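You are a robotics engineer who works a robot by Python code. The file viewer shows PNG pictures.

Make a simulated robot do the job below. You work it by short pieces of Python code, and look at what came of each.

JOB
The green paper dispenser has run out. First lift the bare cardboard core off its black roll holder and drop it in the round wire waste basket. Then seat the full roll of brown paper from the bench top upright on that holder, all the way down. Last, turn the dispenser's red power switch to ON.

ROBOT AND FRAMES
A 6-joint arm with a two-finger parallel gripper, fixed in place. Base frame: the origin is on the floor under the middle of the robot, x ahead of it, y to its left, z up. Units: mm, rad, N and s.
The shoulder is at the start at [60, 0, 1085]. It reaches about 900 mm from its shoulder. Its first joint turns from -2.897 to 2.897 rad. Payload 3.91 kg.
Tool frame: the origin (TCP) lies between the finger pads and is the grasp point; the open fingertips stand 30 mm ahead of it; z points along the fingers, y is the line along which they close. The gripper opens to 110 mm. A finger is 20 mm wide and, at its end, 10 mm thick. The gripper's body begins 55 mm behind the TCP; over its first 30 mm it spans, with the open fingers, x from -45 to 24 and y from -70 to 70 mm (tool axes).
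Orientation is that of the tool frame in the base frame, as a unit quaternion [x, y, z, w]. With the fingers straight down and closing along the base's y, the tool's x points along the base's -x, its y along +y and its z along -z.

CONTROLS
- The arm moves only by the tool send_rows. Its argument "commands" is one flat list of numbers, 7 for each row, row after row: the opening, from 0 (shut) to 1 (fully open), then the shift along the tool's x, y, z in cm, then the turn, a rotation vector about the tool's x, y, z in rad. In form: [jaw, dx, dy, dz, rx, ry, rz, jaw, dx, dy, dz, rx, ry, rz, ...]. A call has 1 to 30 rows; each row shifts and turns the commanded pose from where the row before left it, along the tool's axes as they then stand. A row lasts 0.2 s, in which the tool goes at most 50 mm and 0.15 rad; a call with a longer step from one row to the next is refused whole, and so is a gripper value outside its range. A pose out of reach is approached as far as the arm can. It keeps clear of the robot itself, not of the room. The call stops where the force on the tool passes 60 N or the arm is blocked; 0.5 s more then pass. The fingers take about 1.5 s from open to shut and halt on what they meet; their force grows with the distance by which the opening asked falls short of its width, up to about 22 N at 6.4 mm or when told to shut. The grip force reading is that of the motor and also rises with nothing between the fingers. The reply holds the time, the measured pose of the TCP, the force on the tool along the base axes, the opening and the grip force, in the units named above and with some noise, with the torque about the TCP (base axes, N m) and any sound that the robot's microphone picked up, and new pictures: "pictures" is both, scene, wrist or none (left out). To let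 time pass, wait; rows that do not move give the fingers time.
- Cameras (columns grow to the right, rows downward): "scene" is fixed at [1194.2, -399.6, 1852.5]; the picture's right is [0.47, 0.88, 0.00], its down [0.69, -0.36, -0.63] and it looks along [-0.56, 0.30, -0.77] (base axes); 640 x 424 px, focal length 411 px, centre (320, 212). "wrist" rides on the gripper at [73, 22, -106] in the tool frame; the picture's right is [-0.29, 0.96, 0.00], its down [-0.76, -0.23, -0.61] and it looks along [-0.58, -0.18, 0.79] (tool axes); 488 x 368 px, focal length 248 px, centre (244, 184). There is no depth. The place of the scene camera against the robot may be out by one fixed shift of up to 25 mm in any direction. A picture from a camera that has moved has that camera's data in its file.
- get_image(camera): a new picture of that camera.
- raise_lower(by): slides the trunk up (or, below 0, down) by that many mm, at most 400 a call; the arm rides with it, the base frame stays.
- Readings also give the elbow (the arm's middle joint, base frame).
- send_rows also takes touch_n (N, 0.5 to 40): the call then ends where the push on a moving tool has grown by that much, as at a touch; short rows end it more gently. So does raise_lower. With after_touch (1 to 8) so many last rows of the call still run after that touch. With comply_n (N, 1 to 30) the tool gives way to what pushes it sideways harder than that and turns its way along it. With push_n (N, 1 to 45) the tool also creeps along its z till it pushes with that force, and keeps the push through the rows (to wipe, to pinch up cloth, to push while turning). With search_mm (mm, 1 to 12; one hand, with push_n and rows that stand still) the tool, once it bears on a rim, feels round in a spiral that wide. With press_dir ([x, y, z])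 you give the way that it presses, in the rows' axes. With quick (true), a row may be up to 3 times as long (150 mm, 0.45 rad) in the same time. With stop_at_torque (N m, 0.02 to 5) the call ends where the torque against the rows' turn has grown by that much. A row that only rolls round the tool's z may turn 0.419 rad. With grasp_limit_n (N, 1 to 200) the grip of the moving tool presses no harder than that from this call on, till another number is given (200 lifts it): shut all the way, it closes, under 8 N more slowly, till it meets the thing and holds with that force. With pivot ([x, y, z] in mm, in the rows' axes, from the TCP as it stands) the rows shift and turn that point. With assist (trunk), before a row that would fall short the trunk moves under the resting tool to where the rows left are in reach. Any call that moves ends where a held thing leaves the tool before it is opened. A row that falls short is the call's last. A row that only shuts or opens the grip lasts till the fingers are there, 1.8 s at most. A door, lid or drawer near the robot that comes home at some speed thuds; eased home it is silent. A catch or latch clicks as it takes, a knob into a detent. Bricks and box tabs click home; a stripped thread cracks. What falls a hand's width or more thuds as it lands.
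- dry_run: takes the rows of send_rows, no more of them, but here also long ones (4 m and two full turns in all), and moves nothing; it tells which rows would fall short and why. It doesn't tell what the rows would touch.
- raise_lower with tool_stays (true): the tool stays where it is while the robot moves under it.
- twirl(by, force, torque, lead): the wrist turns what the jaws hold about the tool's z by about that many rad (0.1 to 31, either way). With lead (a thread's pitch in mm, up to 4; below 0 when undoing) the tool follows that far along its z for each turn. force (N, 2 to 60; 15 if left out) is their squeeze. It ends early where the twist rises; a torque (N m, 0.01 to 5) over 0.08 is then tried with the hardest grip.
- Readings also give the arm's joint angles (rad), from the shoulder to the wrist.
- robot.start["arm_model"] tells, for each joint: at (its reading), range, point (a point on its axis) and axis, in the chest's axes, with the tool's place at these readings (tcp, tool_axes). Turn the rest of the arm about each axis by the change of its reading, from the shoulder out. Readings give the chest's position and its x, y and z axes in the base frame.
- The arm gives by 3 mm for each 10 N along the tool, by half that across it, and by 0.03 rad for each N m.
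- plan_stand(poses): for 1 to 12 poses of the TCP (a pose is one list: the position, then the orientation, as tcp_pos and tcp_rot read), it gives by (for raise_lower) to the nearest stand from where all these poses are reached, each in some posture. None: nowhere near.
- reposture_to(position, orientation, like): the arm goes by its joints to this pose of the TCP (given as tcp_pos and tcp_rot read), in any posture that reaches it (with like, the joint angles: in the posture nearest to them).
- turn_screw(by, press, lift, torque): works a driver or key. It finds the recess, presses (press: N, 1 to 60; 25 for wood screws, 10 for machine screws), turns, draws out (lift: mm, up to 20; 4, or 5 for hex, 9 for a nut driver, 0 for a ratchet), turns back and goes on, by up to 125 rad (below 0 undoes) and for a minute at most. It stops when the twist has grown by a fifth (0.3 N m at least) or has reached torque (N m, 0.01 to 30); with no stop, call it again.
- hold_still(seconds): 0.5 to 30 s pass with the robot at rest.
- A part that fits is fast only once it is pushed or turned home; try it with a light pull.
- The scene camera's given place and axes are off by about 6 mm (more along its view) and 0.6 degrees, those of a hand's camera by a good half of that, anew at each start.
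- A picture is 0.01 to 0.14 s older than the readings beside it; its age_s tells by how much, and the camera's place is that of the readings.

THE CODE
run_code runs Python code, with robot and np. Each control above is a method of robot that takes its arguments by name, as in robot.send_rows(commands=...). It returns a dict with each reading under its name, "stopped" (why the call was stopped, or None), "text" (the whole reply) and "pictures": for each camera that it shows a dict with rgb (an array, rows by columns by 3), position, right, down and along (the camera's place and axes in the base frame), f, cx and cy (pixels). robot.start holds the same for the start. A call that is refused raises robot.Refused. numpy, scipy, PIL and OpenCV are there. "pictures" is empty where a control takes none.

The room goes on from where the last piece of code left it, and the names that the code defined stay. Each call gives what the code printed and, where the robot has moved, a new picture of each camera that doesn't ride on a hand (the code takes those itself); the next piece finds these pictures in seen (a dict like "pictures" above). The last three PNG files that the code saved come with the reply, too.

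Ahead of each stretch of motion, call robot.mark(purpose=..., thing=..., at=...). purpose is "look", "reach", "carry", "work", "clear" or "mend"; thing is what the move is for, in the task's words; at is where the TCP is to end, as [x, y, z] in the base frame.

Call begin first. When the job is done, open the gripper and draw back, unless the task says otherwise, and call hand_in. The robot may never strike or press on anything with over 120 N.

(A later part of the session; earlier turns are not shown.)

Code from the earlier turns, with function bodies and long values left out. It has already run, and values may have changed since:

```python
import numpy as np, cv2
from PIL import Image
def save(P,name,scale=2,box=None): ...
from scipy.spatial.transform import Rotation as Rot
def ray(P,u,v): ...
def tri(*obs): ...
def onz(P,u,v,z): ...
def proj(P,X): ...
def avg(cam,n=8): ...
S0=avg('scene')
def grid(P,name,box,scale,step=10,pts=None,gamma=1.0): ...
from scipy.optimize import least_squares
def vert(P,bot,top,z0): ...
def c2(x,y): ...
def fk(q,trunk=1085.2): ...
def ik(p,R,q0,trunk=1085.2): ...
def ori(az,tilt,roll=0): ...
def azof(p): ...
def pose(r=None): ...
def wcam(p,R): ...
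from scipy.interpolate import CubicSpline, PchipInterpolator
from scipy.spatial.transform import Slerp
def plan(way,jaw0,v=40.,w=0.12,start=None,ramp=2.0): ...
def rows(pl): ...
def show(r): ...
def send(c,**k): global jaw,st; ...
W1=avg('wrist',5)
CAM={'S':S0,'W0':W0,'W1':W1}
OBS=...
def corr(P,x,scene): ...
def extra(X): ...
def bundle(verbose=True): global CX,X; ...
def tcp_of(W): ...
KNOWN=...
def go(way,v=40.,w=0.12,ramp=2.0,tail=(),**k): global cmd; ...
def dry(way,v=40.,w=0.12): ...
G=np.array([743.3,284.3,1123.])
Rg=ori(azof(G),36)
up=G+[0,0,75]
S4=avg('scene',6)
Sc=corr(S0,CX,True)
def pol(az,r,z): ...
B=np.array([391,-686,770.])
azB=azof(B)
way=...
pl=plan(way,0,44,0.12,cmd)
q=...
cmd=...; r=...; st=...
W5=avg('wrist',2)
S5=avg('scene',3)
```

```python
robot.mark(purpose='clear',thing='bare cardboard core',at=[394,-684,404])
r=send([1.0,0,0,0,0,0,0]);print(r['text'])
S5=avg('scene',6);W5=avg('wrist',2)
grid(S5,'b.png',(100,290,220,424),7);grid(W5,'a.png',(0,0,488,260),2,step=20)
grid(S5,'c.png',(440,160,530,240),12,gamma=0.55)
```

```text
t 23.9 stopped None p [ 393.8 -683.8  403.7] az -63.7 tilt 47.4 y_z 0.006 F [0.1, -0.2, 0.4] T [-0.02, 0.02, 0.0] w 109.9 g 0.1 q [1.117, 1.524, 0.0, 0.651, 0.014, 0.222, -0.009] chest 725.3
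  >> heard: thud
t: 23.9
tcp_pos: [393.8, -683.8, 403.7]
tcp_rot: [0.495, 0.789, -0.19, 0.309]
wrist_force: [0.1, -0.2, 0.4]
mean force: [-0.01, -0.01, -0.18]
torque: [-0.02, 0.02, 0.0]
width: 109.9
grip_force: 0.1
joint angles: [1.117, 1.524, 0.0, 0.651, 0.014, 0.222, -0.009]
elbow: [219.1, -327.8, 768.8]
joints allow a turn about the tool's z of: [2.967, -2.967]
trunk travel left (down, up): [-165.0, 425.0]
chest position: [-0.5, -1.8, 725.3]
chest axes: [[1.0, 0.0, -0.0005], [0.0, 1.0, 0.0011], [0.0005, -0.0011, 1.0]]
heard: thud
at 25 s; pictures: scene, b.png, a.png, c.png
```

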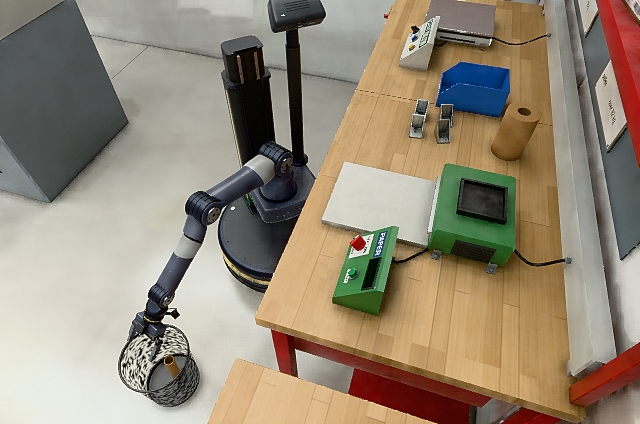

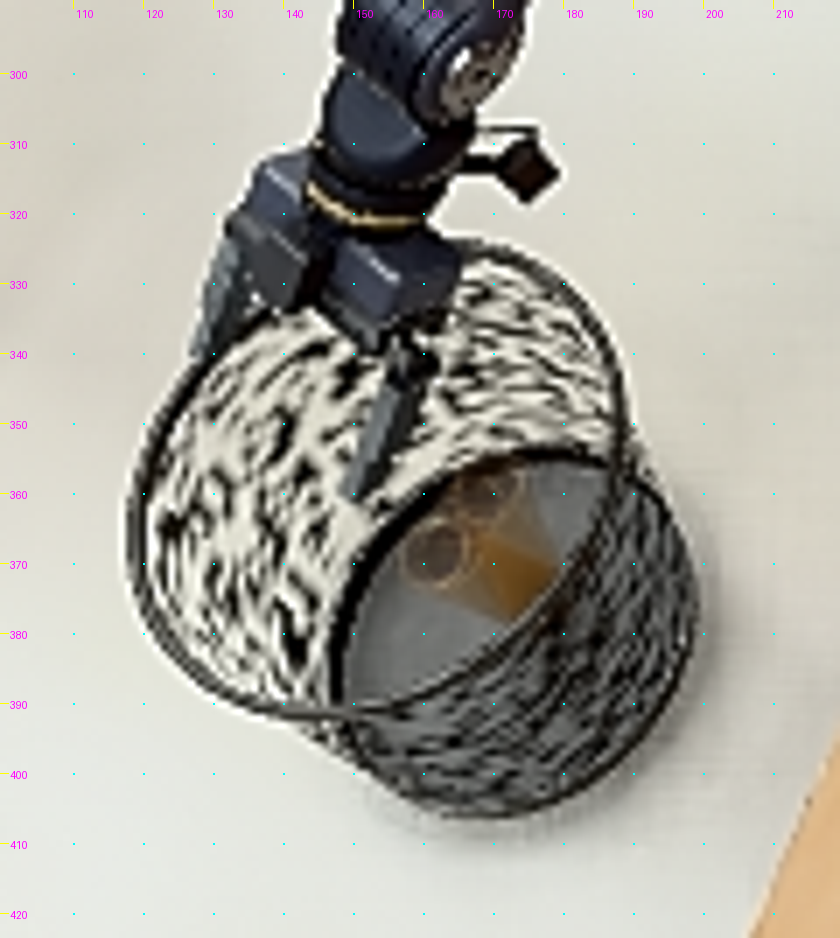

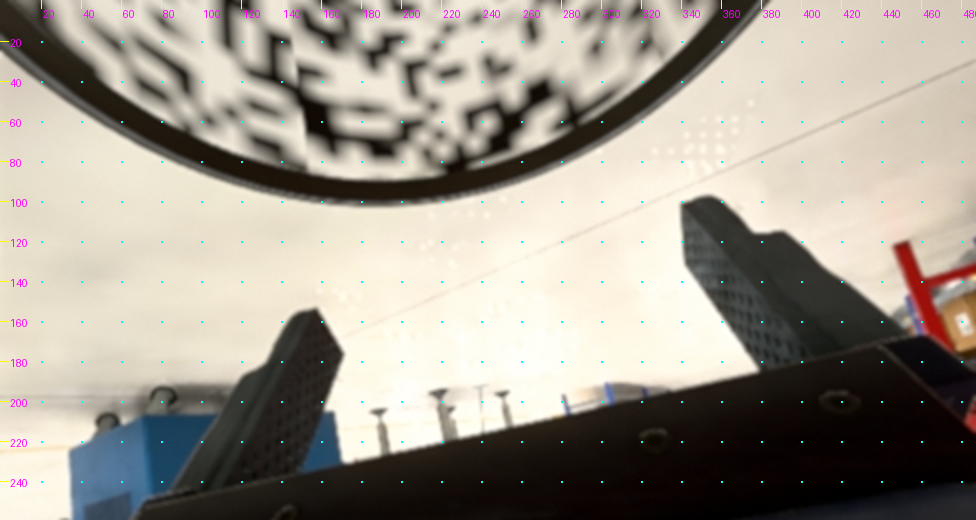

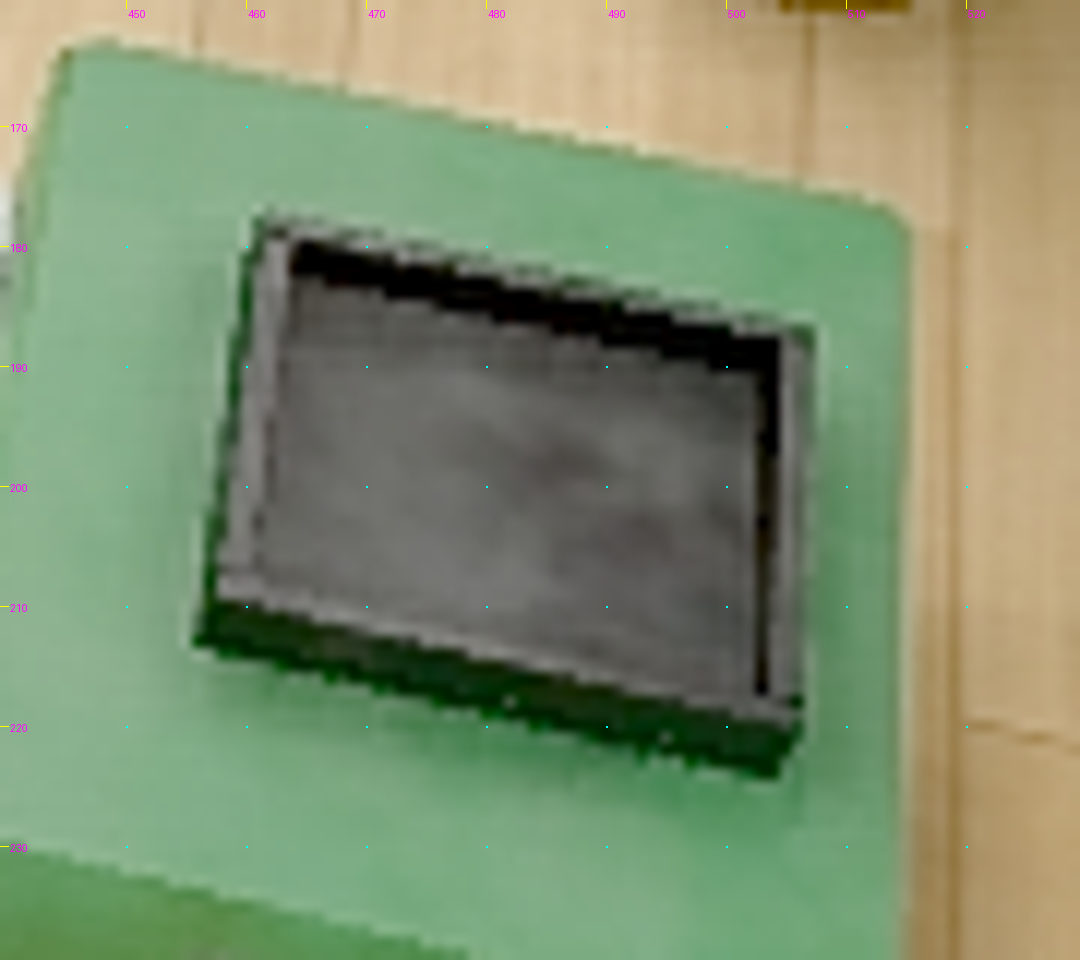

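```python
Sc=corr(S0,CX,True)
roll=np.array([564,640,1058.]);tray=np.array([749,327,1001.])
for trunk in(1000,1040,1085):
  for t in(30,35):
    out=[]
    for p in[roll+[-5,-6,-26],roll+[-5,-6,115],tray+[-7,-3,170],tray+[-7,-3,132]]:
        q,e=ik(p,ori(azof(p),t),[-.7,1,0,.8,0,.3,0],trunk);out.append((round(q[3],2),round(q[5],2),round(e)))
    print(trunk,t,out)
mask=W5['rgb'].mean(2)<110;mask[:100]=False
def simview(p,R):
    C=wcam(p,R);im=np.where(mask[...,None],60,220).repeat(3,2).astype(np.uint8)
    t=[proj(C,X['tray%d'%i]) for i in range(4)];cv2.polylines(im,[np.int32(t)],True,(0,0,255))
    for z in(0,-158):
        cv2.polylines(im,[np.int32([proj(C,roll+[50*np.cos(a),50*np.sin(a),z]) for a in np.arange(0,6.3,.3)])],True,(255,0,0))
    return im
ims=[simview(pol(a,rr,z),ori(a,t)) for a,rr,z,t in[(38,560,1200,52),(42,580,1180,50),(35,600,1170,55),(45,560,1160,52),(40,540,1140,50),(52,710,1090,32)]]
Image.fromarray(np.vstack([np.hstack(ims[:3]),np.hstack(ims[3:])])).save('a.png')
```

```text
1000 30 [(np.float64(0.65), np.float64(0.39), 0), (np.float64(0.25), np.float64(0.81), 0), (np.float64(0.69), np.float64(0.61), 0), (np.float64(0.79), np.float64(0.5), 0)]
1000 35 [(np.float64(0.56), np.float64(0.55), 0), (np.float64(0.03), np.float64(1.01), 2), (np.float64(0.58), np.float64(0.77), 0), (np.float64(0.69), np.float64(0.65), 0)]
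1040 30 [(np.float64(0.7), np.float64(0.31), 0), (np.float64(0.42), np.float64(0.66), 0), (np.float64(0.79), np.float64(0.49), 0), (np.float64(0.87), np.float64(0.4), 0)]
1040 35 [(np.float64(0.62), np.float64(0.46), 0), (np.float64(0.26), np.float64(0.85), 0), (np.float64(0.7), np.float64(0.65), 0), (np.float64(0.79), np.float64(0.54), 0)]
1085 30 [(np.float64(0.74), np.float64(0.22), 0), (np.float64(0.55), np.float64(0.53), 0), (np.float64(0.88), np.float64(0.38), 0), (np.float64(0.94), np.float64(0.29), 0)]
1085 35 [(np.float64(0.66), np.float64(0.37), 0), (np.float64(0.43), np.float64(0.7), 0), (np.float64(0.8), np.float64(0.53), 0), (np.float64(0.87), np.float64(0.43), 0)]
at 25 s; pictures: a.png
```

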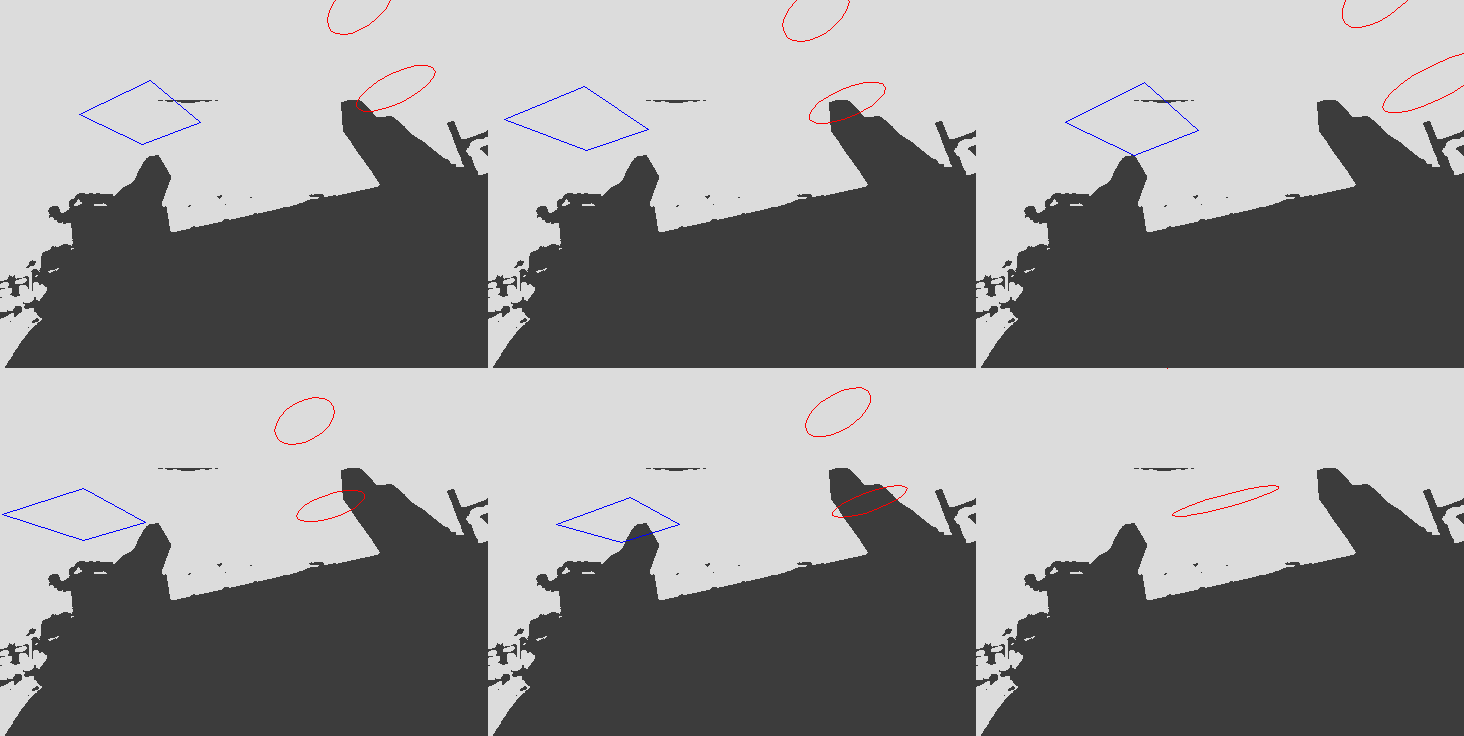

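```python
robot.mark(purpose='clear',thing='round wire waste basket',at=[394,-684,739])
r=robot.raise_lower(by=335);st=r;show(r)
cmd=pose()
E=pol(37.5,570,1195)
way=[(pol(-52,690,960),ori(-52,50),1.),(pol(-30,625,1130),ori(-30,52),1.),(pol(3,585,1195),ori(3,52),1.),(E,ori(37.5,52),1.)]
dry(way,v=47)
robot.mark(purpose='reach',thing='full roll of brown paper',at=E.round().tolist())
r=go(way,v=47)
W6=avg('wrist',6);S6=avg('scene',4)
grid(W6,'a.png',(60,50,220,170),8,gamma=0.55);grid(W6,'b.png',(310,0,470,130),8);grid(S6,'c.png',(410,50,560,180),8)
```

```text
t 29.8 stopped None p [ 394.1 -683.4  738.6] az -63.7 tilt 47.4 y_z 0.006 F [-0.4, 0.0, 0.1] T [0.01, 0.01, -0.01] w 109.9 g 0.0 q [1.117, 1.525, 0.0, 0.651, 0.014, 0.222, -0.007] chest 1058.6
Traceback (most recent call last):
  File "code16", line 7, in <module>
    dry(way,v=47)
    ~~~^^^^^^^^^^
  File "code10", line 11, in dry
    c=rows(plan(way,jaw,v,w,cmd));print(len(c)//7,'rows',robot.dry_run(commands=c)['text'])
                                                         ~~~~~~~~~~~~~^^^^^^^^^^^^
Refused: commands must be a list of 7 to 210 entries
at 30 s; pictures: scene
```

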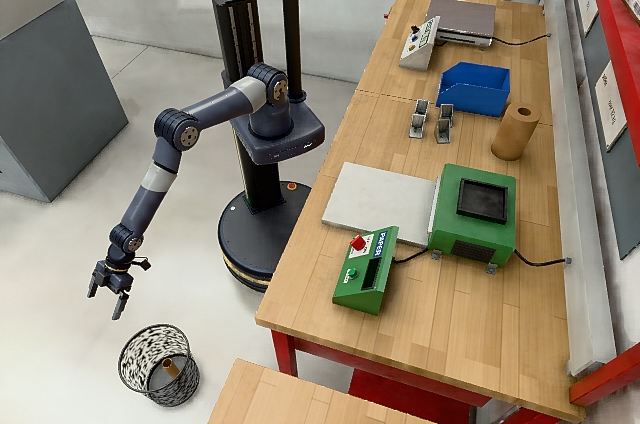

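```python
def plan(way,jaw0,v=40.,w=0.12,start=None,ramp=2.0):
    p,R=start if start is not None else pose()
    Ps=[p]+[np.array(a[0],float) for a in way];Rs=[R]+[a[1] for a in way];Js=[jaw0]+[a[2] for a in way]
    s=[0]
    for i in range(1,len(Ps)):
        s.append(s[-1]+max(np.linalg.norm(Ps[i]-Ps[i-1])/v,Rot.from_matrix(Rs[i-1].T@Rs[i]).magnitude()/w,1e-3))
    s=np.array(s);fp=PchipInterpolator(s,np.array(Ps));sl=Slerp(s,Rot.from_matrix(Rs))
    u=np.linspace(0,s[-1],400);PP=fp(u);RR=sl(u)
    L=np.r_[0,np.cumsum(np.maximum(np.maximum(np.linalg.norm(np.diff(PP,axis=0),axis=1)/v,(RR[:-1].inv()*RR[1:]).magnitude()/w),1e-9))]
    n=int(np.ceil(L[-1]+ramp));k=np.arange(n);wt=np.minimum(1,np.minimum((k+1)/(ramp+1),(n-k)/(ramp+1)))
    t=np.clip(np.interp(np.cumsum(wt)/wt.sum()*L[-1],L,u),0,s[-1])
    return (p,R),[(np.array(fp(x)),sl(x).as_matrix(),float(np.interp(x,s,Js))) for x in t]
way=[(pol(-47,650,990),ori(-47,51),1.),(pol(-12,550,1165),ori(-12,54),1.),(E,ori(37.5,52),1.)]
pl=plan(way,1,47,0.12,cmd);q=st['joint angles']
for P,Q,j in pl[1][::2]:
    q,e=ik(P,Q,q,1059);print(P.round(),'x+y',round(P[0]+P[1]),q,round(e,1))
print(len(pl[1]))
if len(pl[1])<=30: dry(way,v=47)
```

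```text
[ 399. -676.  751.] x+y -277 [ 1.11  1.49  0.    0.7   0.02  0.22 -0.02] 0.0
[ 425. -638.  812.] x+y -214 [ 1.05  1.3   0.    0.89  0.05  0.22 -0.05] 0.0
[ 454. -586.  882.] x+y -132 [ 0.98  1.1   0.    1.06  0.04  0.26 -0.06] 0.0
[ 482. -527.  946.] x+y -45 [ 0.9   0.92  0.    1.19  0.02  0.33 -0.03] 0.0
[ 509. -460. 1002.] x+y 49 [ 0.8   0.76  0.    1.29  0.01  0.41 -0.02] 0.0
[ 536. -388. 1052.] x+y 149 [ 0.69  0.63  0.    1.34  0.04  0.5  -0.06] 0.0
[ 562. -312. 1096.] x+y 250 [ 0.56  0.52  0.    1.36  0.03  0.61 -0.06] 0.0
[ 584. -232. 1134.] x+y 353 [ 0.42  0.44  0.    1.35  0.02  0.7  -0.04] 0.0
[ 597. -145. 1160.] x+y 452 [ 0.26  0.38  0.    1.35  0.    0.78 -0.01] 0.0
[ 597.  -54. 1172.] x+y 543 [ 0.1   0.33  0.    1.38  0.01  0.8  -0.02] 0.0
[ 589.   37. 1181.] x+y 626 [-0.06  0.3   0.    1.39  0.02  0.81 -0.03] 0.0
[ 575.  127. 1188.] x+y 703 [-0.24  0.29  0.    1.38  0.02  0.82 -0.02] 0.0
[ 555.  216. 1192.] x+y 771 [-0.41  0.31  0.    1.35  0.01  0.83 -0.01] 0.0
[ 528.  304. 1195.] x+y 832 [-0.58  0.36  0.    1.28  0.    0.84 -0.  ] 0.0
[ 512.  347. 1195.] x+y 859 [-0.66  0.39  0.    1.24 -0.    0.85  0.  ] 0.0
29
29 rows every row is in reach
at 30 s; pictures: scene
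```

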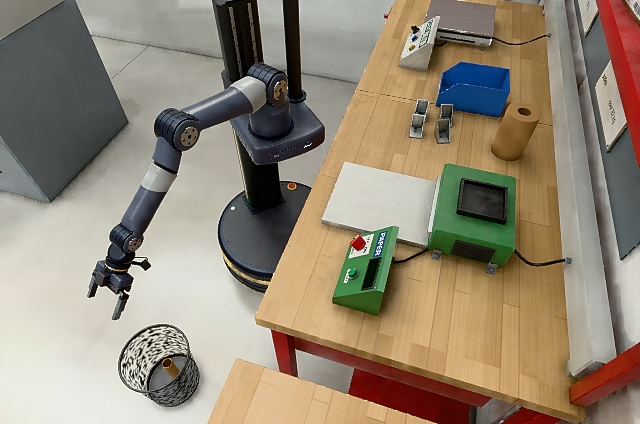

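```python
robot.mark(purpose='reach',thing='full roll of brown paper',at=E.round().tolist())
r=go(way,v=47)
W6=avg('wrist',6);S6=avg('scene',4)
grid(W6,'a.png',(60,50,220,170),8,gamma=0.55);grid(W6,'b.png',(310,0,470,130),8);grid(S6,'c.png',(410,50,560,180),8)
```

```text
29 rows
t 36.6 stopped None p [ 512.1  348.7 1189.6] az 37.4 tilt 52.0 y_z -0.002 F [0.1, 0.3, -0.5] T [0.03, 0.01, -0.01] w 109.9 g 0.0 q [-0.654, 0.393, 0.0, 1.255, -0.002, 0.829, 0.0] chest 1058.8
   err [-0.11  1.71 -5.4 ] rot err [-1. -2.  2.]
at 37 s; pictures: scene, a.png, b.png, c.png
```

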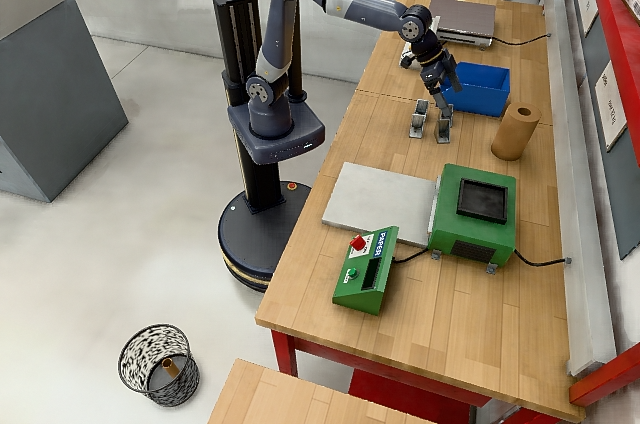

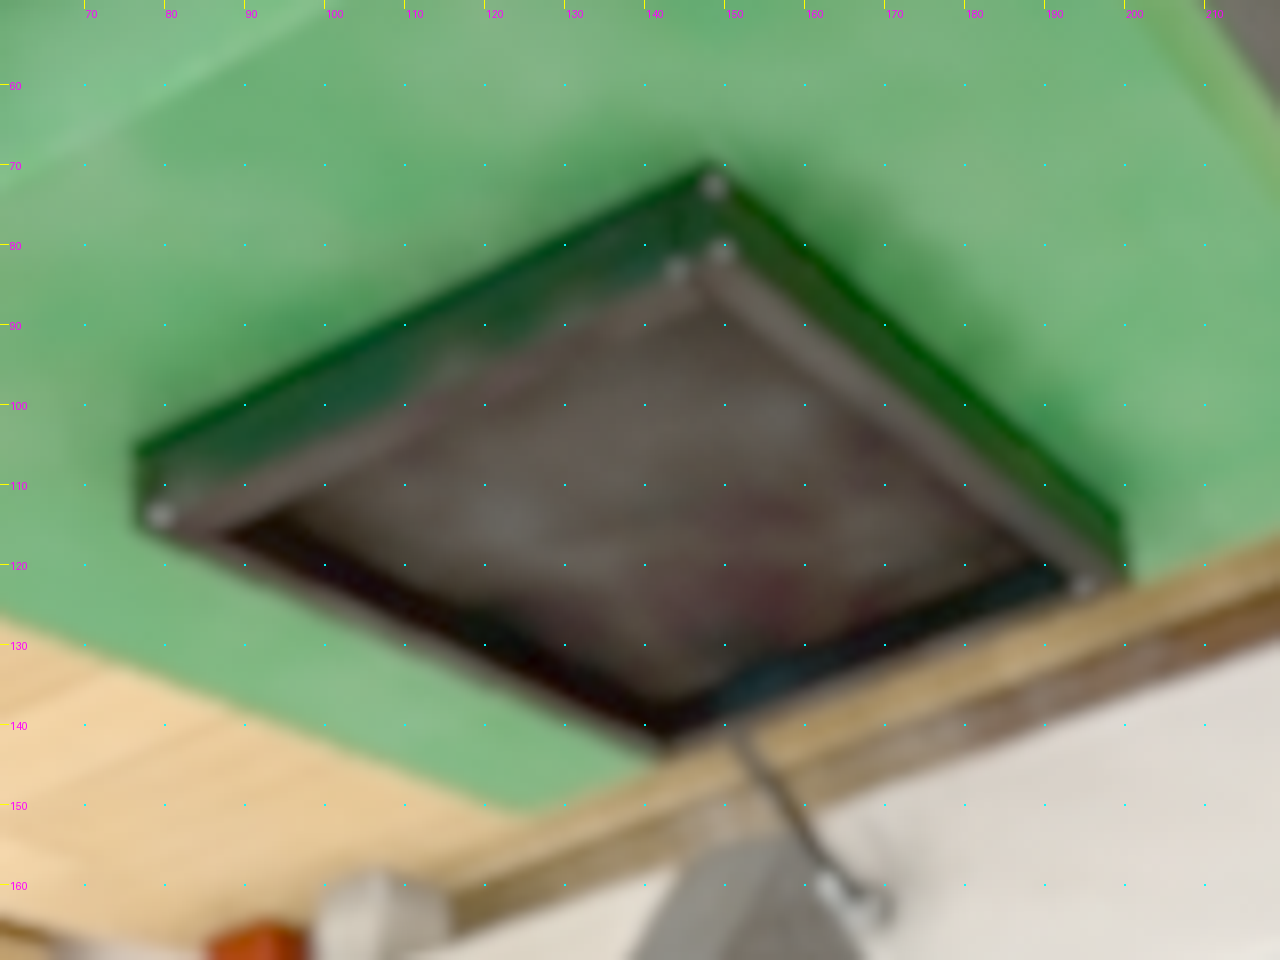

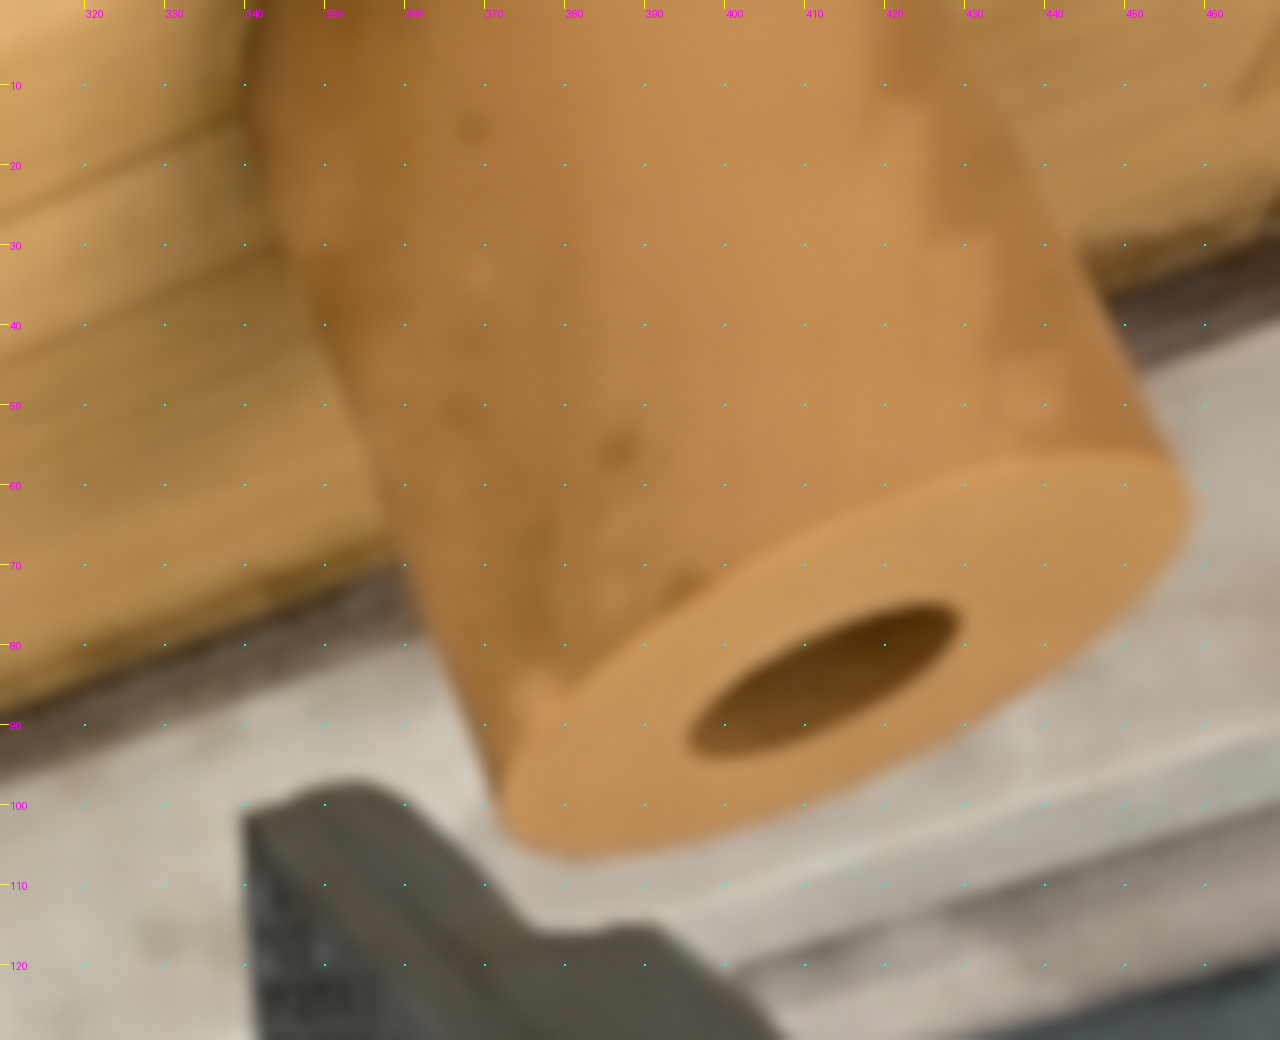

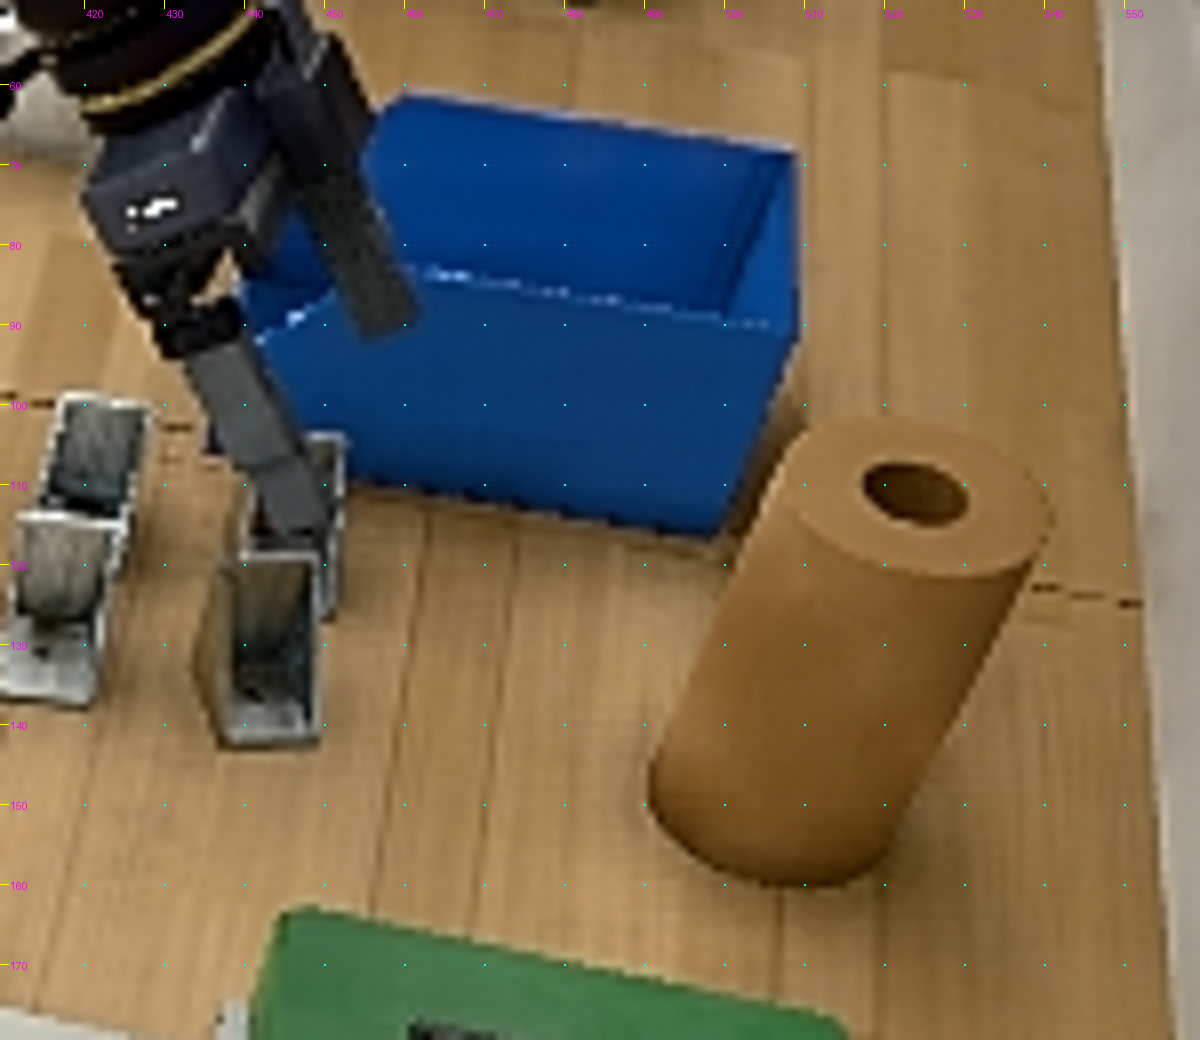

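```python
CAM['W6']=W6
for n,uv in {'tray0':(149.7,80.5),'tray0b':(148.3,68.8),'tray3':(76.3,115.2),'tray3b':(76,105),'tray1':(200.8,122.3),'tray2':(142.8,144.3)}.items(): OBS[n]['W6']=uv
OBS['tray3']['S']=(457,209.2);OBS['tray3']['W1']=(279.8,93)
OBS['rolltop']={'S':(523.9,111.2),'W6':(412.3,84.6)}
pc,Rc=tcp_of(W6)
KNOWN+=[('S',pc+Rc@[0,60,30],(459,90),0.9),('S',pc+Rc@[0,-60,30],(448,116.3),1.2)]
CIRC=[('W6',0,[(372,102),(382,106.8),(400,104.3),(420,95.8),(440,84),(455,70),(458.3,63),(448,55.8),(430,58.3),(410,66.3),(390,78.7)]),
('S',0,[(540.9,114),(528,121.5),(514,118),(518,101.3),(530,103.5)]),('S',1,[(490.5,148),(497,157),(509,160.3),(518,157.5)])]
ang=np.linspace(0,2*np.pi,181)
def projN(P,Xs):
    d=Xs-P['position'];z=d@P['along'];return np.c_[P['cx']+P['f']*(d@P['right'])/z,P['cy']+P['f']*(d@P['down'])/z]
def cdist(P,c,rad,pts):
    E=projN(P,c+np.c_[rad*np.cos(ang),rad*np.sin(ang),0*ang]);out=[]
    for uv in pts:
        uv=np.array(uv)+.5;M=(E[1:]+E[:-1])/2;i=np.argmin(((M-uv)**2).sum(1));t=E[i+1]-E[i];t/=np.linalg.norm(t)
        out.append(t[0]*(uv-E[i])[1]-t[1]*(uv-E[i])[0])
    return np.array(out)
def bundle(show=()):
    global CX,X,RR_,RH_,CC
    names=list(OBS);wn=[k for k in CAM if k!='S'];x0=[0]*12
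    for n in names:
        o=[(CAM[c],u+.5,v+.5) for c,(u,v) in OBS[n].items()]
        x0+=list(X[n] if n in X else tri(*o)[0])
    N=len(x0);x0+=[50,158]+[0]*(6*len(wn))
    def f(x,det=False):
        C={k:corr(P,x,k=='S') for k,P in CAM.items()};XX={n:x[12+3*i:15+3*i] for i,n in enumerate(names)}
        r=list(x[:3]/14)+list(x[3:6]/0.7)+list(x[6:9]/2.2)+list(x[9:12]/0.4);D={}
        for i,k in enumerate(wn):
            e=x[N+2+6*i:N+8+6*i];C[k]=corr(C[k],e,True);r+=list(e[:3]/0.4)+list(e[3:]/0.12)
        for n in names:
            for c,uv in OBS[n].items():
                e=proj(C[c],XX[n])-np.array(uv)-.5;r+=list(e/(0.5 if c=='S' else 0.7));D[n,c]=e.round(1).tolist()
        for i,(c,P,uv,sg) in enumerate(KNOWN):
            e=proj(C[c],P)-np.array(uv)-.5;r+=list(e/sg);D[i,c]=e.round(1).tolist()
        for i,(c,b,pts) in enumerate(CIRC):
            e=cdist(C[c],XX['rolltop']-[0,0,b*x[N+1]],x[N],pts);r+=list(e/0.7);D[100+i,c]=e.round(1).tolist()
        r+=extra(XX)
        return (XX,D,C) if det else np.array(r)
    s=least_squares(f,np.array(x0,float),loss='soft_l1',f_scale=1.5,max_nfev=40);CX=s.x[:12];X,D,CC=f(s.x,True);RR_,RH_=s.x[N:N+2]
    sd=np.sqrt(np.diag(np.linalg.inv(s.jac.T@s.jac)))
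    print('cam',CX,'cost',s.cost,'roll R,H',RR_,RH_)
    for i,n in enumerate(names):
        if any(n.startswith(k) for k in show): print(n,X[n].round(1),sd[12+3*i:15+3*i].round(1),{c:D[n,c] for c in OBS[n]})
    print({k:v for k,v in D.items() if isinstance(k[0],int)})
    t=np.array([X['tray%d'%i] for i in range(4)]);print('tray centre',t.mean(0),'side',np.linalg.norm(t[1]-t[0]))
bundle(('tray','roll','core'))
z=X['tray0'][2]
print('inner',[onz(CC['W6'],u+.5,v+.5,z).round(1) for u,v in[(86.5,116.5),(142.5,142.3),(193,122),(148.5,85.5)]],[onz(CC['S'],u+.5,v+.5,z).round(1) for u,v in[(463.8,179.3),(504.3,187.5),(503.3,217.5),(460.3,208)]])
print('floor corner',tri((CC['W6'],143,137),(CC['S'],502.5,220)), vert(CC['S'],(504.8,188),(502.8,191.3),z))
```

```text
cam [-3.3   3.15 21.65  0.21  0.29 -0.31 -0.25  0.08  0.5  -0.44  0.07  0.29] cost 19.506682015147927 roll R,H 49.882692464289775 158.9363692759642
tray0 [ 662.7  326.3 1013.8] [1.8 1.5 1.7] {'S': [0.7, -0.1], 'W1': [0.2, 0.3], 'W6': [-0.1, -0.3]}
tray1 [ 748.8  412.6 1013.9] [2.  1.6 1.7] {'S': [-0.4, 0.2], 'W1': [0.3, -0.5], 'W6': [0.8, 0.2]}
tray3 [ 748.8  240.5 1013.8] [1.9 1.7 1.7] {'S': [0.5, 0.1], 'W1': [-0.4, 0.4], 'W6': [-0.2, -0.3]}
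tray3b [748.8 240.5 998.1] [1.9 1.7 1.7] {'S': [0.4, -0.1], 'W1': [-0.3, -0.1], 'W6': [0.0, -0.3]}
tray0b [662.6 326.3 998.1] [1.8 1.5 1.7] {'W1': [-0.4, -0.2], 'W6': [0.2, 0.4]}
tray2 [ 834.9  326.8 1013.8] [2.2 1.8 1.7] {'S': [-0.0, 0.3], 'W6': [-0.4, 0.6]}
tray2b [835.  326.8 998.1] [2.2 1.8 1.8] {'S': [-0.4, -0.4]}
coretop [ 743.3  283.7 1163.6] [2.  1.6 1.7] {'S': [0.1, -0.3], 'W1': [0.7, 0.3], 'W2': [-0.5, -0.2]}
rolltop [ 557.1  646.7 1054.5] [1.9 3.  2.2] {'S': [-0.2, 0.1], 'W6': [-0.5, 0.1]}
{(0, 'S'): [-0.2, 0.5], (1, 'S'): [-0.2, 0.2], (2, 'S'): [0.6, 0.1], (3, 'S'): [0.6, 0.2], (4, 'S'): [-0.9, 0.3], (5, 'S'): [-0.1, -1.9], (100, 'W6'): [-0.0, 0.4, 0.7, -0.0, -0.2, -0.4, -0.3, 0.1, 0.5, 0.2, -0.4], (101, 'S'): [0.1, -0.0, 0.4, 0.2, 0.2], (102, 'S'): [-0.3, 0.3, 0.1, -0.5]}
tray centre [ 748.78  326.56 1013.83] side 121.8664781801035
inner [array([ 751.2,  252. , 1013.8]), array([ 824.6,  326.4, 1013.8]), array([ 749. ,  398.4, 1013.8]), array([ 672.5,  325.8, 1013.8])] [array([ 672.3,  326.6, 1013.8]), array([ 747.4,  403.9, 1013.8]), array([ 824.6,  326.6, 1013.8]), array([ 748.8,  249.9, 1013.8])]
floor corner (array([ 823.5,  327.5, 1003.5]), [0.5, 0.5]) (array([ 747.4 ,  403.93, 1013.83]), array([-13.89]), array([0.23, 0.12]))
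at 37 s; pictures: none, as the robot has not moved
```

```python
rt=X['rolltop'].copy();az=azof(rt);h=np.array([np.cos(np.radians(az)),np.sin(np.radians(az)),0])
TILT=32;Rr=ori(az,TILT);Gr=rt-8*h-[0,0,26];pre=Gr-75*Rr[:,2]
cmd=pose()
way=[(pre-45*Rr[:,2]+25*Rr[:,1],ori(az-2.5,TILT+4),1.),(pre,Rr,1.)]
print(Gr,pre,way[0][0]);dry(way+[(Gr,Rr,1.)])
robot.mark(purpose='reach',thing='full roll of brown paper',at=Gr.round().tolist())
r=go(way)
W7=avg('wrist',6);S7=avg('scene',4)
W7c=corr(W7,CX,False)
pts=[proj(W7c,rt+[RR_*np.cos(a),RR_*np.sin(a),dz])-.5 for a in np.arange(0,6.28,.2) for dz in(0,-40)]
grid(W7,'a.png',(110,0,400,220),4.5,step=10,pts=pts);grid(S7,'c.png',(440,50,560,180),8)
```

```text
[ 552.19  640.31 1028.5 ] [ 513.43  589.88 1068.24] [ 470.35  574.86 1092.09]
12 rows every row is in reach
10 rows
t 39.1 stopped None p [ 512.9  590.  1069. ] az 52.5 tilt 32.5 y_z 0.001 F [0.4, -0.5, -0.6] T [0.01, -0.01, 0.01] w 109.9 g 0.1 q [-0.915, 0.873, 0.0, 1.026, 0.009, 0.237, -0.009] chest 1058.7
   err [-0.53  0.12  0.76] rot err [-6.  6.  0.]
at 39 s; pictures: scene, a.png, c.png
```

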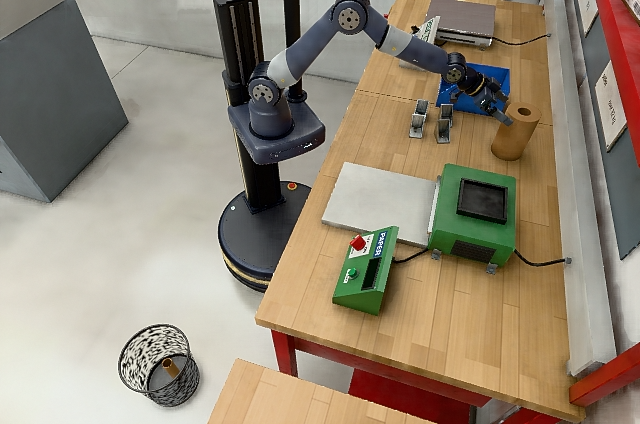

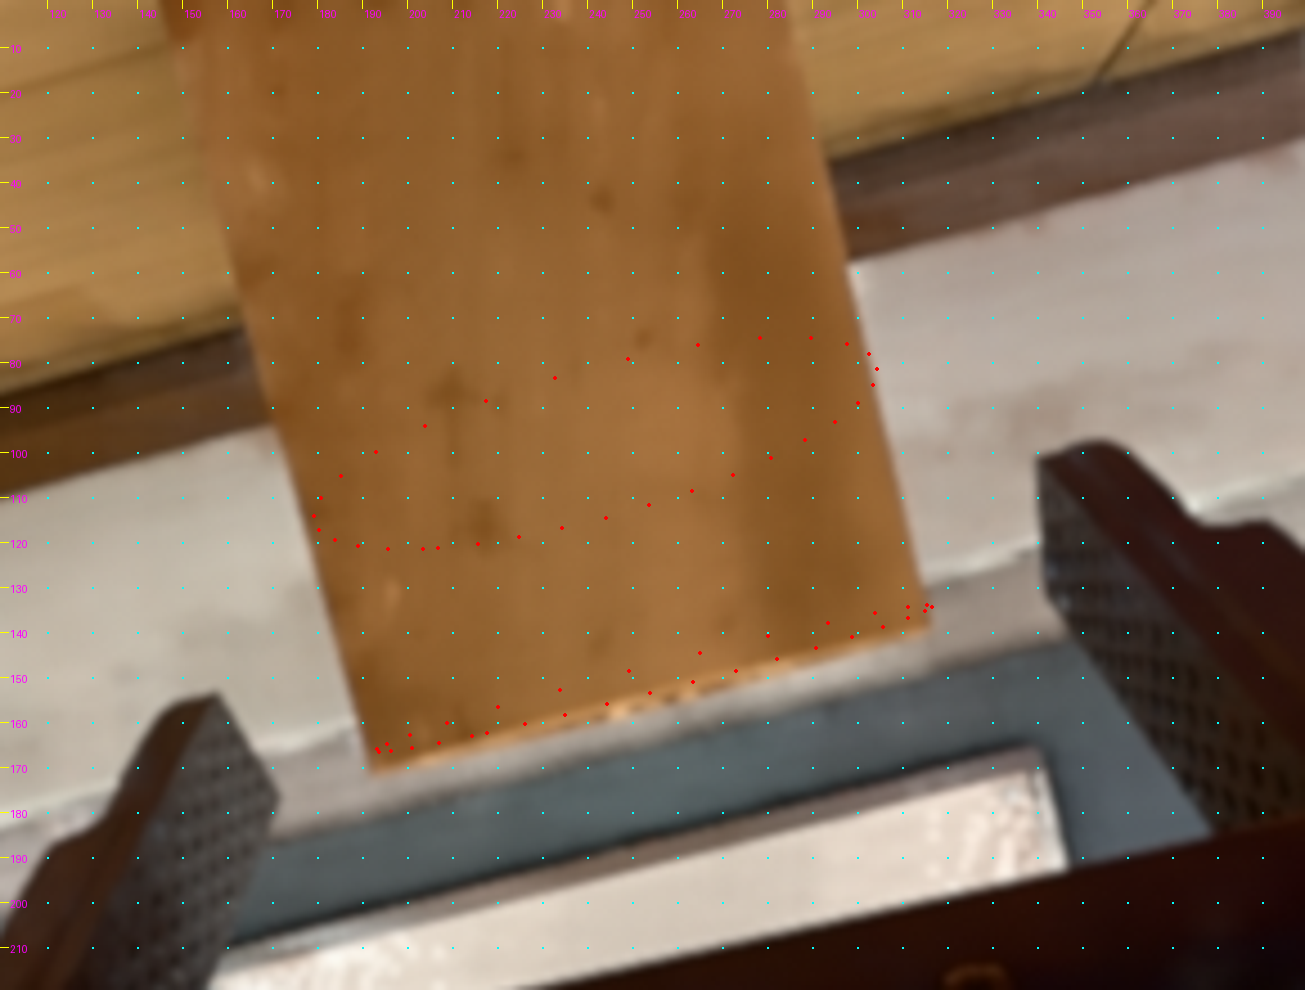

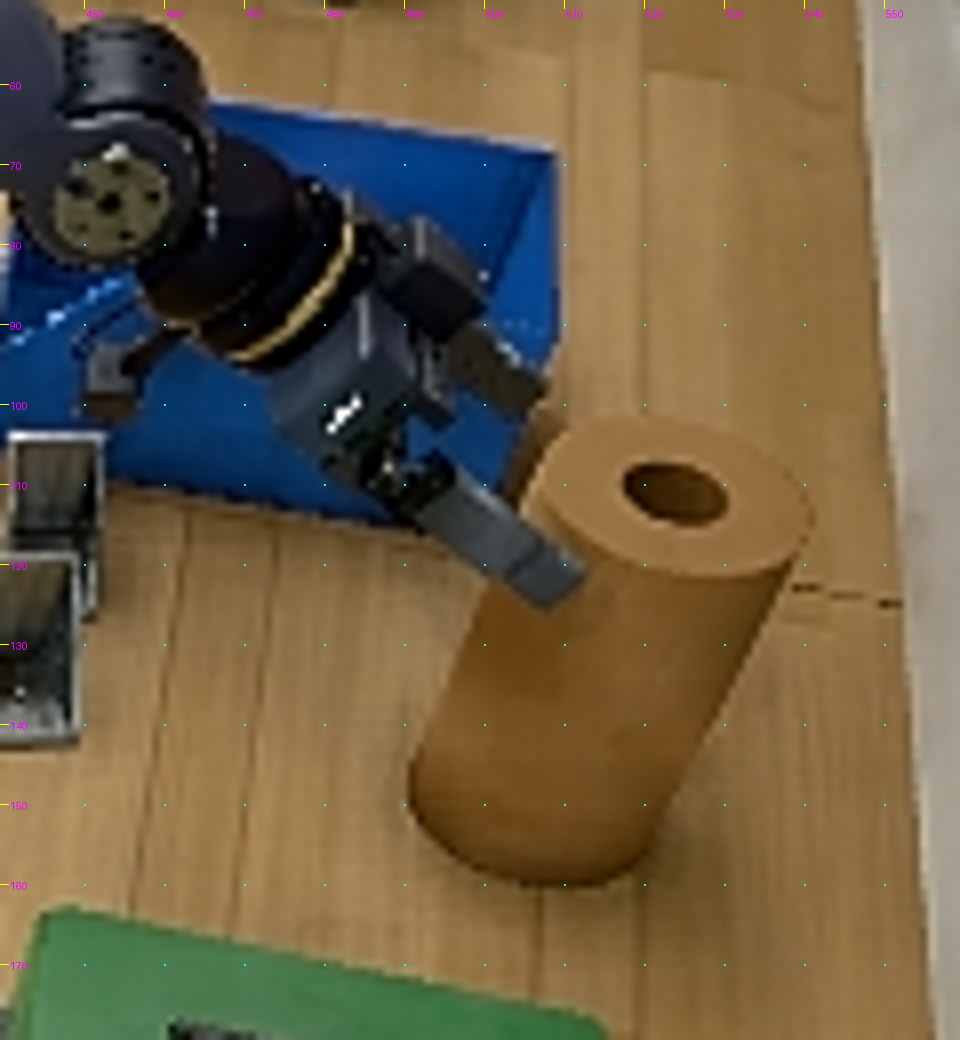

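```python
CAM['W7']=W7
pd,Rd=tcp_of(W7)
KNOWN[5]=('S',pc+Rc@[0,-60,30],(448,115.3),2.0)
KNOWN+=[('S',pd+Rd@[0,-60,30],(510,122.7),0.8)]
SIL=[('W7',[(191.5,170),(170.5,94),(163.5,72),(316,138),(297.5,58),(292.5,35)]),('W6',[(363,79.5),(370.5,98),(452.3,46),(446,34)])]
TOPP=[('W7',[(191.6,171.2),(316,138.6)])]
extra0=extra
import inspect
def silres(C,c,rad):
    r=[]
    for k,pts in SIL:
        for u,v in pts:
            o,d=ray(C[k],u+.5,v+.5);n=np.array([-d[1],d[0]])/np.hypot(d[0],d[1]);r.append((abs((c-o)[:2]@n)-rad)/0.6)
    for k,pts in TOPP:
        for u,v in pts:
            o,d=ray(C[k],u+.5,v+.5);t=(c-o)[:2]@d[:2]/(d[:2]@d[:2]);r.append((o[2]+t*d[2]-c[2])/0.6)
    return r
def bundle(show=()):
    global CX,X,RR_,RH_,CC
    names=list(OBS);wn=[k for k in CAM if k!='S'];x0=list(CX)
    for n in names:
        o=[(CAM[c],u+.5,v+.5) for c,(u,v) in OBS[n].items()]
        x0+=list(X[n] if n in X else tri(*o)[0])
    N=len(x0);x0+=[50,158]+[0]*(6*len(wn))
    def f(x,det=False):
        C={k:corr(P,x,k=='S') for k,P in CAM.items()};XX={n:x[12+3*i:15+3*i] for i,n in enumerate(names)}
        r=list(x[:3]/14)+list(x[3:6]/0.7)+list(x[6:9]/2.2)+list(x[9:12]/0.4);D={}
        for i,k in enumerate(wn):
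            e=x[N+2+6*i:N+8+6*i];C[k]=corr(C[k],e,True);r+=list(e[:3]/0.4)+list(e[3:]/0.12)
        for n in names:
            for c,uv in OBS[n].items():
                e=proj(C[c],XX[n])-np.array(uv)-.5;r+=list(e/(0.5 if c=='S' else 0.7));D[n,c]=e.round(1).tolist()
        for i,(c,P,uv,sg) in enumerate(KNOWN):
            e=proj(C[c],P)-np.array(uv)-.5;r+=list(e/sg);D[i,c]=e.round(1).tolist()
        for i,(c,b,pts) in enumerate(CIRC):
            e=cdist(C[c],XX['rolltop']-[0,0,b*x[N+1]],x[N],pts);r+=list(e/0.7);D[100+i,c]=e.round(1).tolist()
        e=silres(C,XX['rolltop'],x[N]);r+=e;D[200,'sil']=(np.array(e)*.6).round(1).tolist()
        r+=extra(XX)
        return (XX,D,C) if det else np.array(r)
    s=least_squares(f,np.array(x0,float),loss='soft_l1',f_scale=1.5,max_nfev=30);CX=s.x[:12];X,D,CC=f(s.x,True);RR_,RH_=s.x[N:N+2]
    sd=np.sqrt(np.diag(np.linalg.inv(s.jac.T@s.jac)))
    print('cam',CX,'cost',s.cost,'roll R,H',RR_,RH_)
    for i,n in enumerate(names):
        if any(n.startswith(k) for k in show): print(n,X[n].round(1),sd[12+3*i:15+3*i].round(1),{c:D[n,c] for c in OBS[n]})
    print({k:v for k,v in D.items() if isinstance(k[0],int)})
    t=np.array([X['tray%d'%i] for i in range(4)]);print('tray centre',t.mean(0),'side',np.linalg.norm(t[1]-t[0]))
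bundle(('tray','roll','core'))
print('roll in tool',Rd.T@(X['rolltop']-pd))
# finger check in the wrist picture: inner tip corners
for sy in(-1,1):
    print([ (proj(CC['W7'],pd+Rd@[sx,sy*55,30])-.5).round(1) for sx in(10,-10)])
```

```text
cam [-1.27  5.42 22.37  0.39  0.12 -0.53 -0.81 -0.39  0.73 -0.62  0.08  0.53] cost 22.481020438877216 roll R,H 49.80165925675733 158.51871080483812
tray0 [ 662.6  326.1 1014.5] [1.6 1.5 1.6] {'S': [0.9, -0.1], 'W1': [0.2, 0.3], 'W6': [-0.2, -0.3]}
tray1 [ 748.5  412.1 1014.6] [1.8 1.6 1.6] {'S': [-0.3, 0.3], 'W1': [0.2, -0.7], 'W6': [0.7, 0.0]}
tray3 [ 748.4  240.4 1014.5] [1.8 1.6 1.6] {'S': [0.5, -0.0], 'W1': [-0.4, 0.4], 'W6': [-0.3, -0.1]}
tray3b [748.4 240.4 998.7] [1.8 1.6 1.6] {'S': [0.4, -0.2], 'W1': [-0.3, -0.2], 'W6': [-0.1, -0.2]}
tray0b [662.6 326.1 998.7] [1.6 1.5 1.6] {'W1': [-0.4, -0.3], 'W6': [0.1, 0.3]}
tray2 [ 834.4  326.4 1014.5] [2.  1.7 1.6] {'S': [-0.0, 0.3], 'W6': [-0.4, 0.6]}
tray2b [834.5 326.4 998.7] [2.  1.7 1.7] {'S': [-0.4, -0.4]}
coretop [ 743.2  283.2 1163.5] [1.9 1.6 1.6] {'S': [0.1, -0.1], 'W1': [0.6, 0.1], 'W2': [-0.4, -0.1]}
rolltop [ 556.6  643.1 1057.2] [1.6 1.7 1.6] {'S': [-0.3, -0.1], 'W6': [-0.5, 0.1]}
{(0, 'S'): [-0.1, 0.4], (1, 'S'): [0.0, 0.2], (2, 'S'): [0.7, 0.1], (3, 'S'): [0.8, 0.3], (4, 'S'): [-0.6, 0.4], (5, 'S'): [0.2, -0.8], (6, 'S'): [-0.1, -0.0], (100, 'W6'): [-0.3, 0.2, 0.7, -0.1, -0.3, -0.6, -0.7, -0.1, 0.5, 0.3, -0.4], (101, 'S'): [0.2, 0.1, 0.5, 0.1, 0.2], (102, 'S'): [-0.4, 0.3, 0.1, -0.4], (200, 'sil'): [-0.4, -0.2, 0.5, -0.2, -0.0, 0.2, 0.6, -0.3, 0.4, 0.1, 0.3, 0.1]}
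tray centre [ 748.48  326.26 1014.49] side 121.54324848514342
roll in tool [-28.74  -1.23  65.75]
[array([156.2, 156.5]), array([170.9, 180.6])]
[array([334.1, 105.6]), array([336.8, 136.9])]
at 39 s; pictures: none, as the robot has not moved
```

```python
grid(W5,'a.png',(125,135,195,215),12,step=5,gamma=0.6);grid(W1,'b.png',(320,85,400,165),12,step=5,gamma=0.8);grid(W1,'c.png',(125,135,195,215),12,step=5,gamma=0.6)
```

```text
at 39 s; pictures: a.png, b.png, c.png
```

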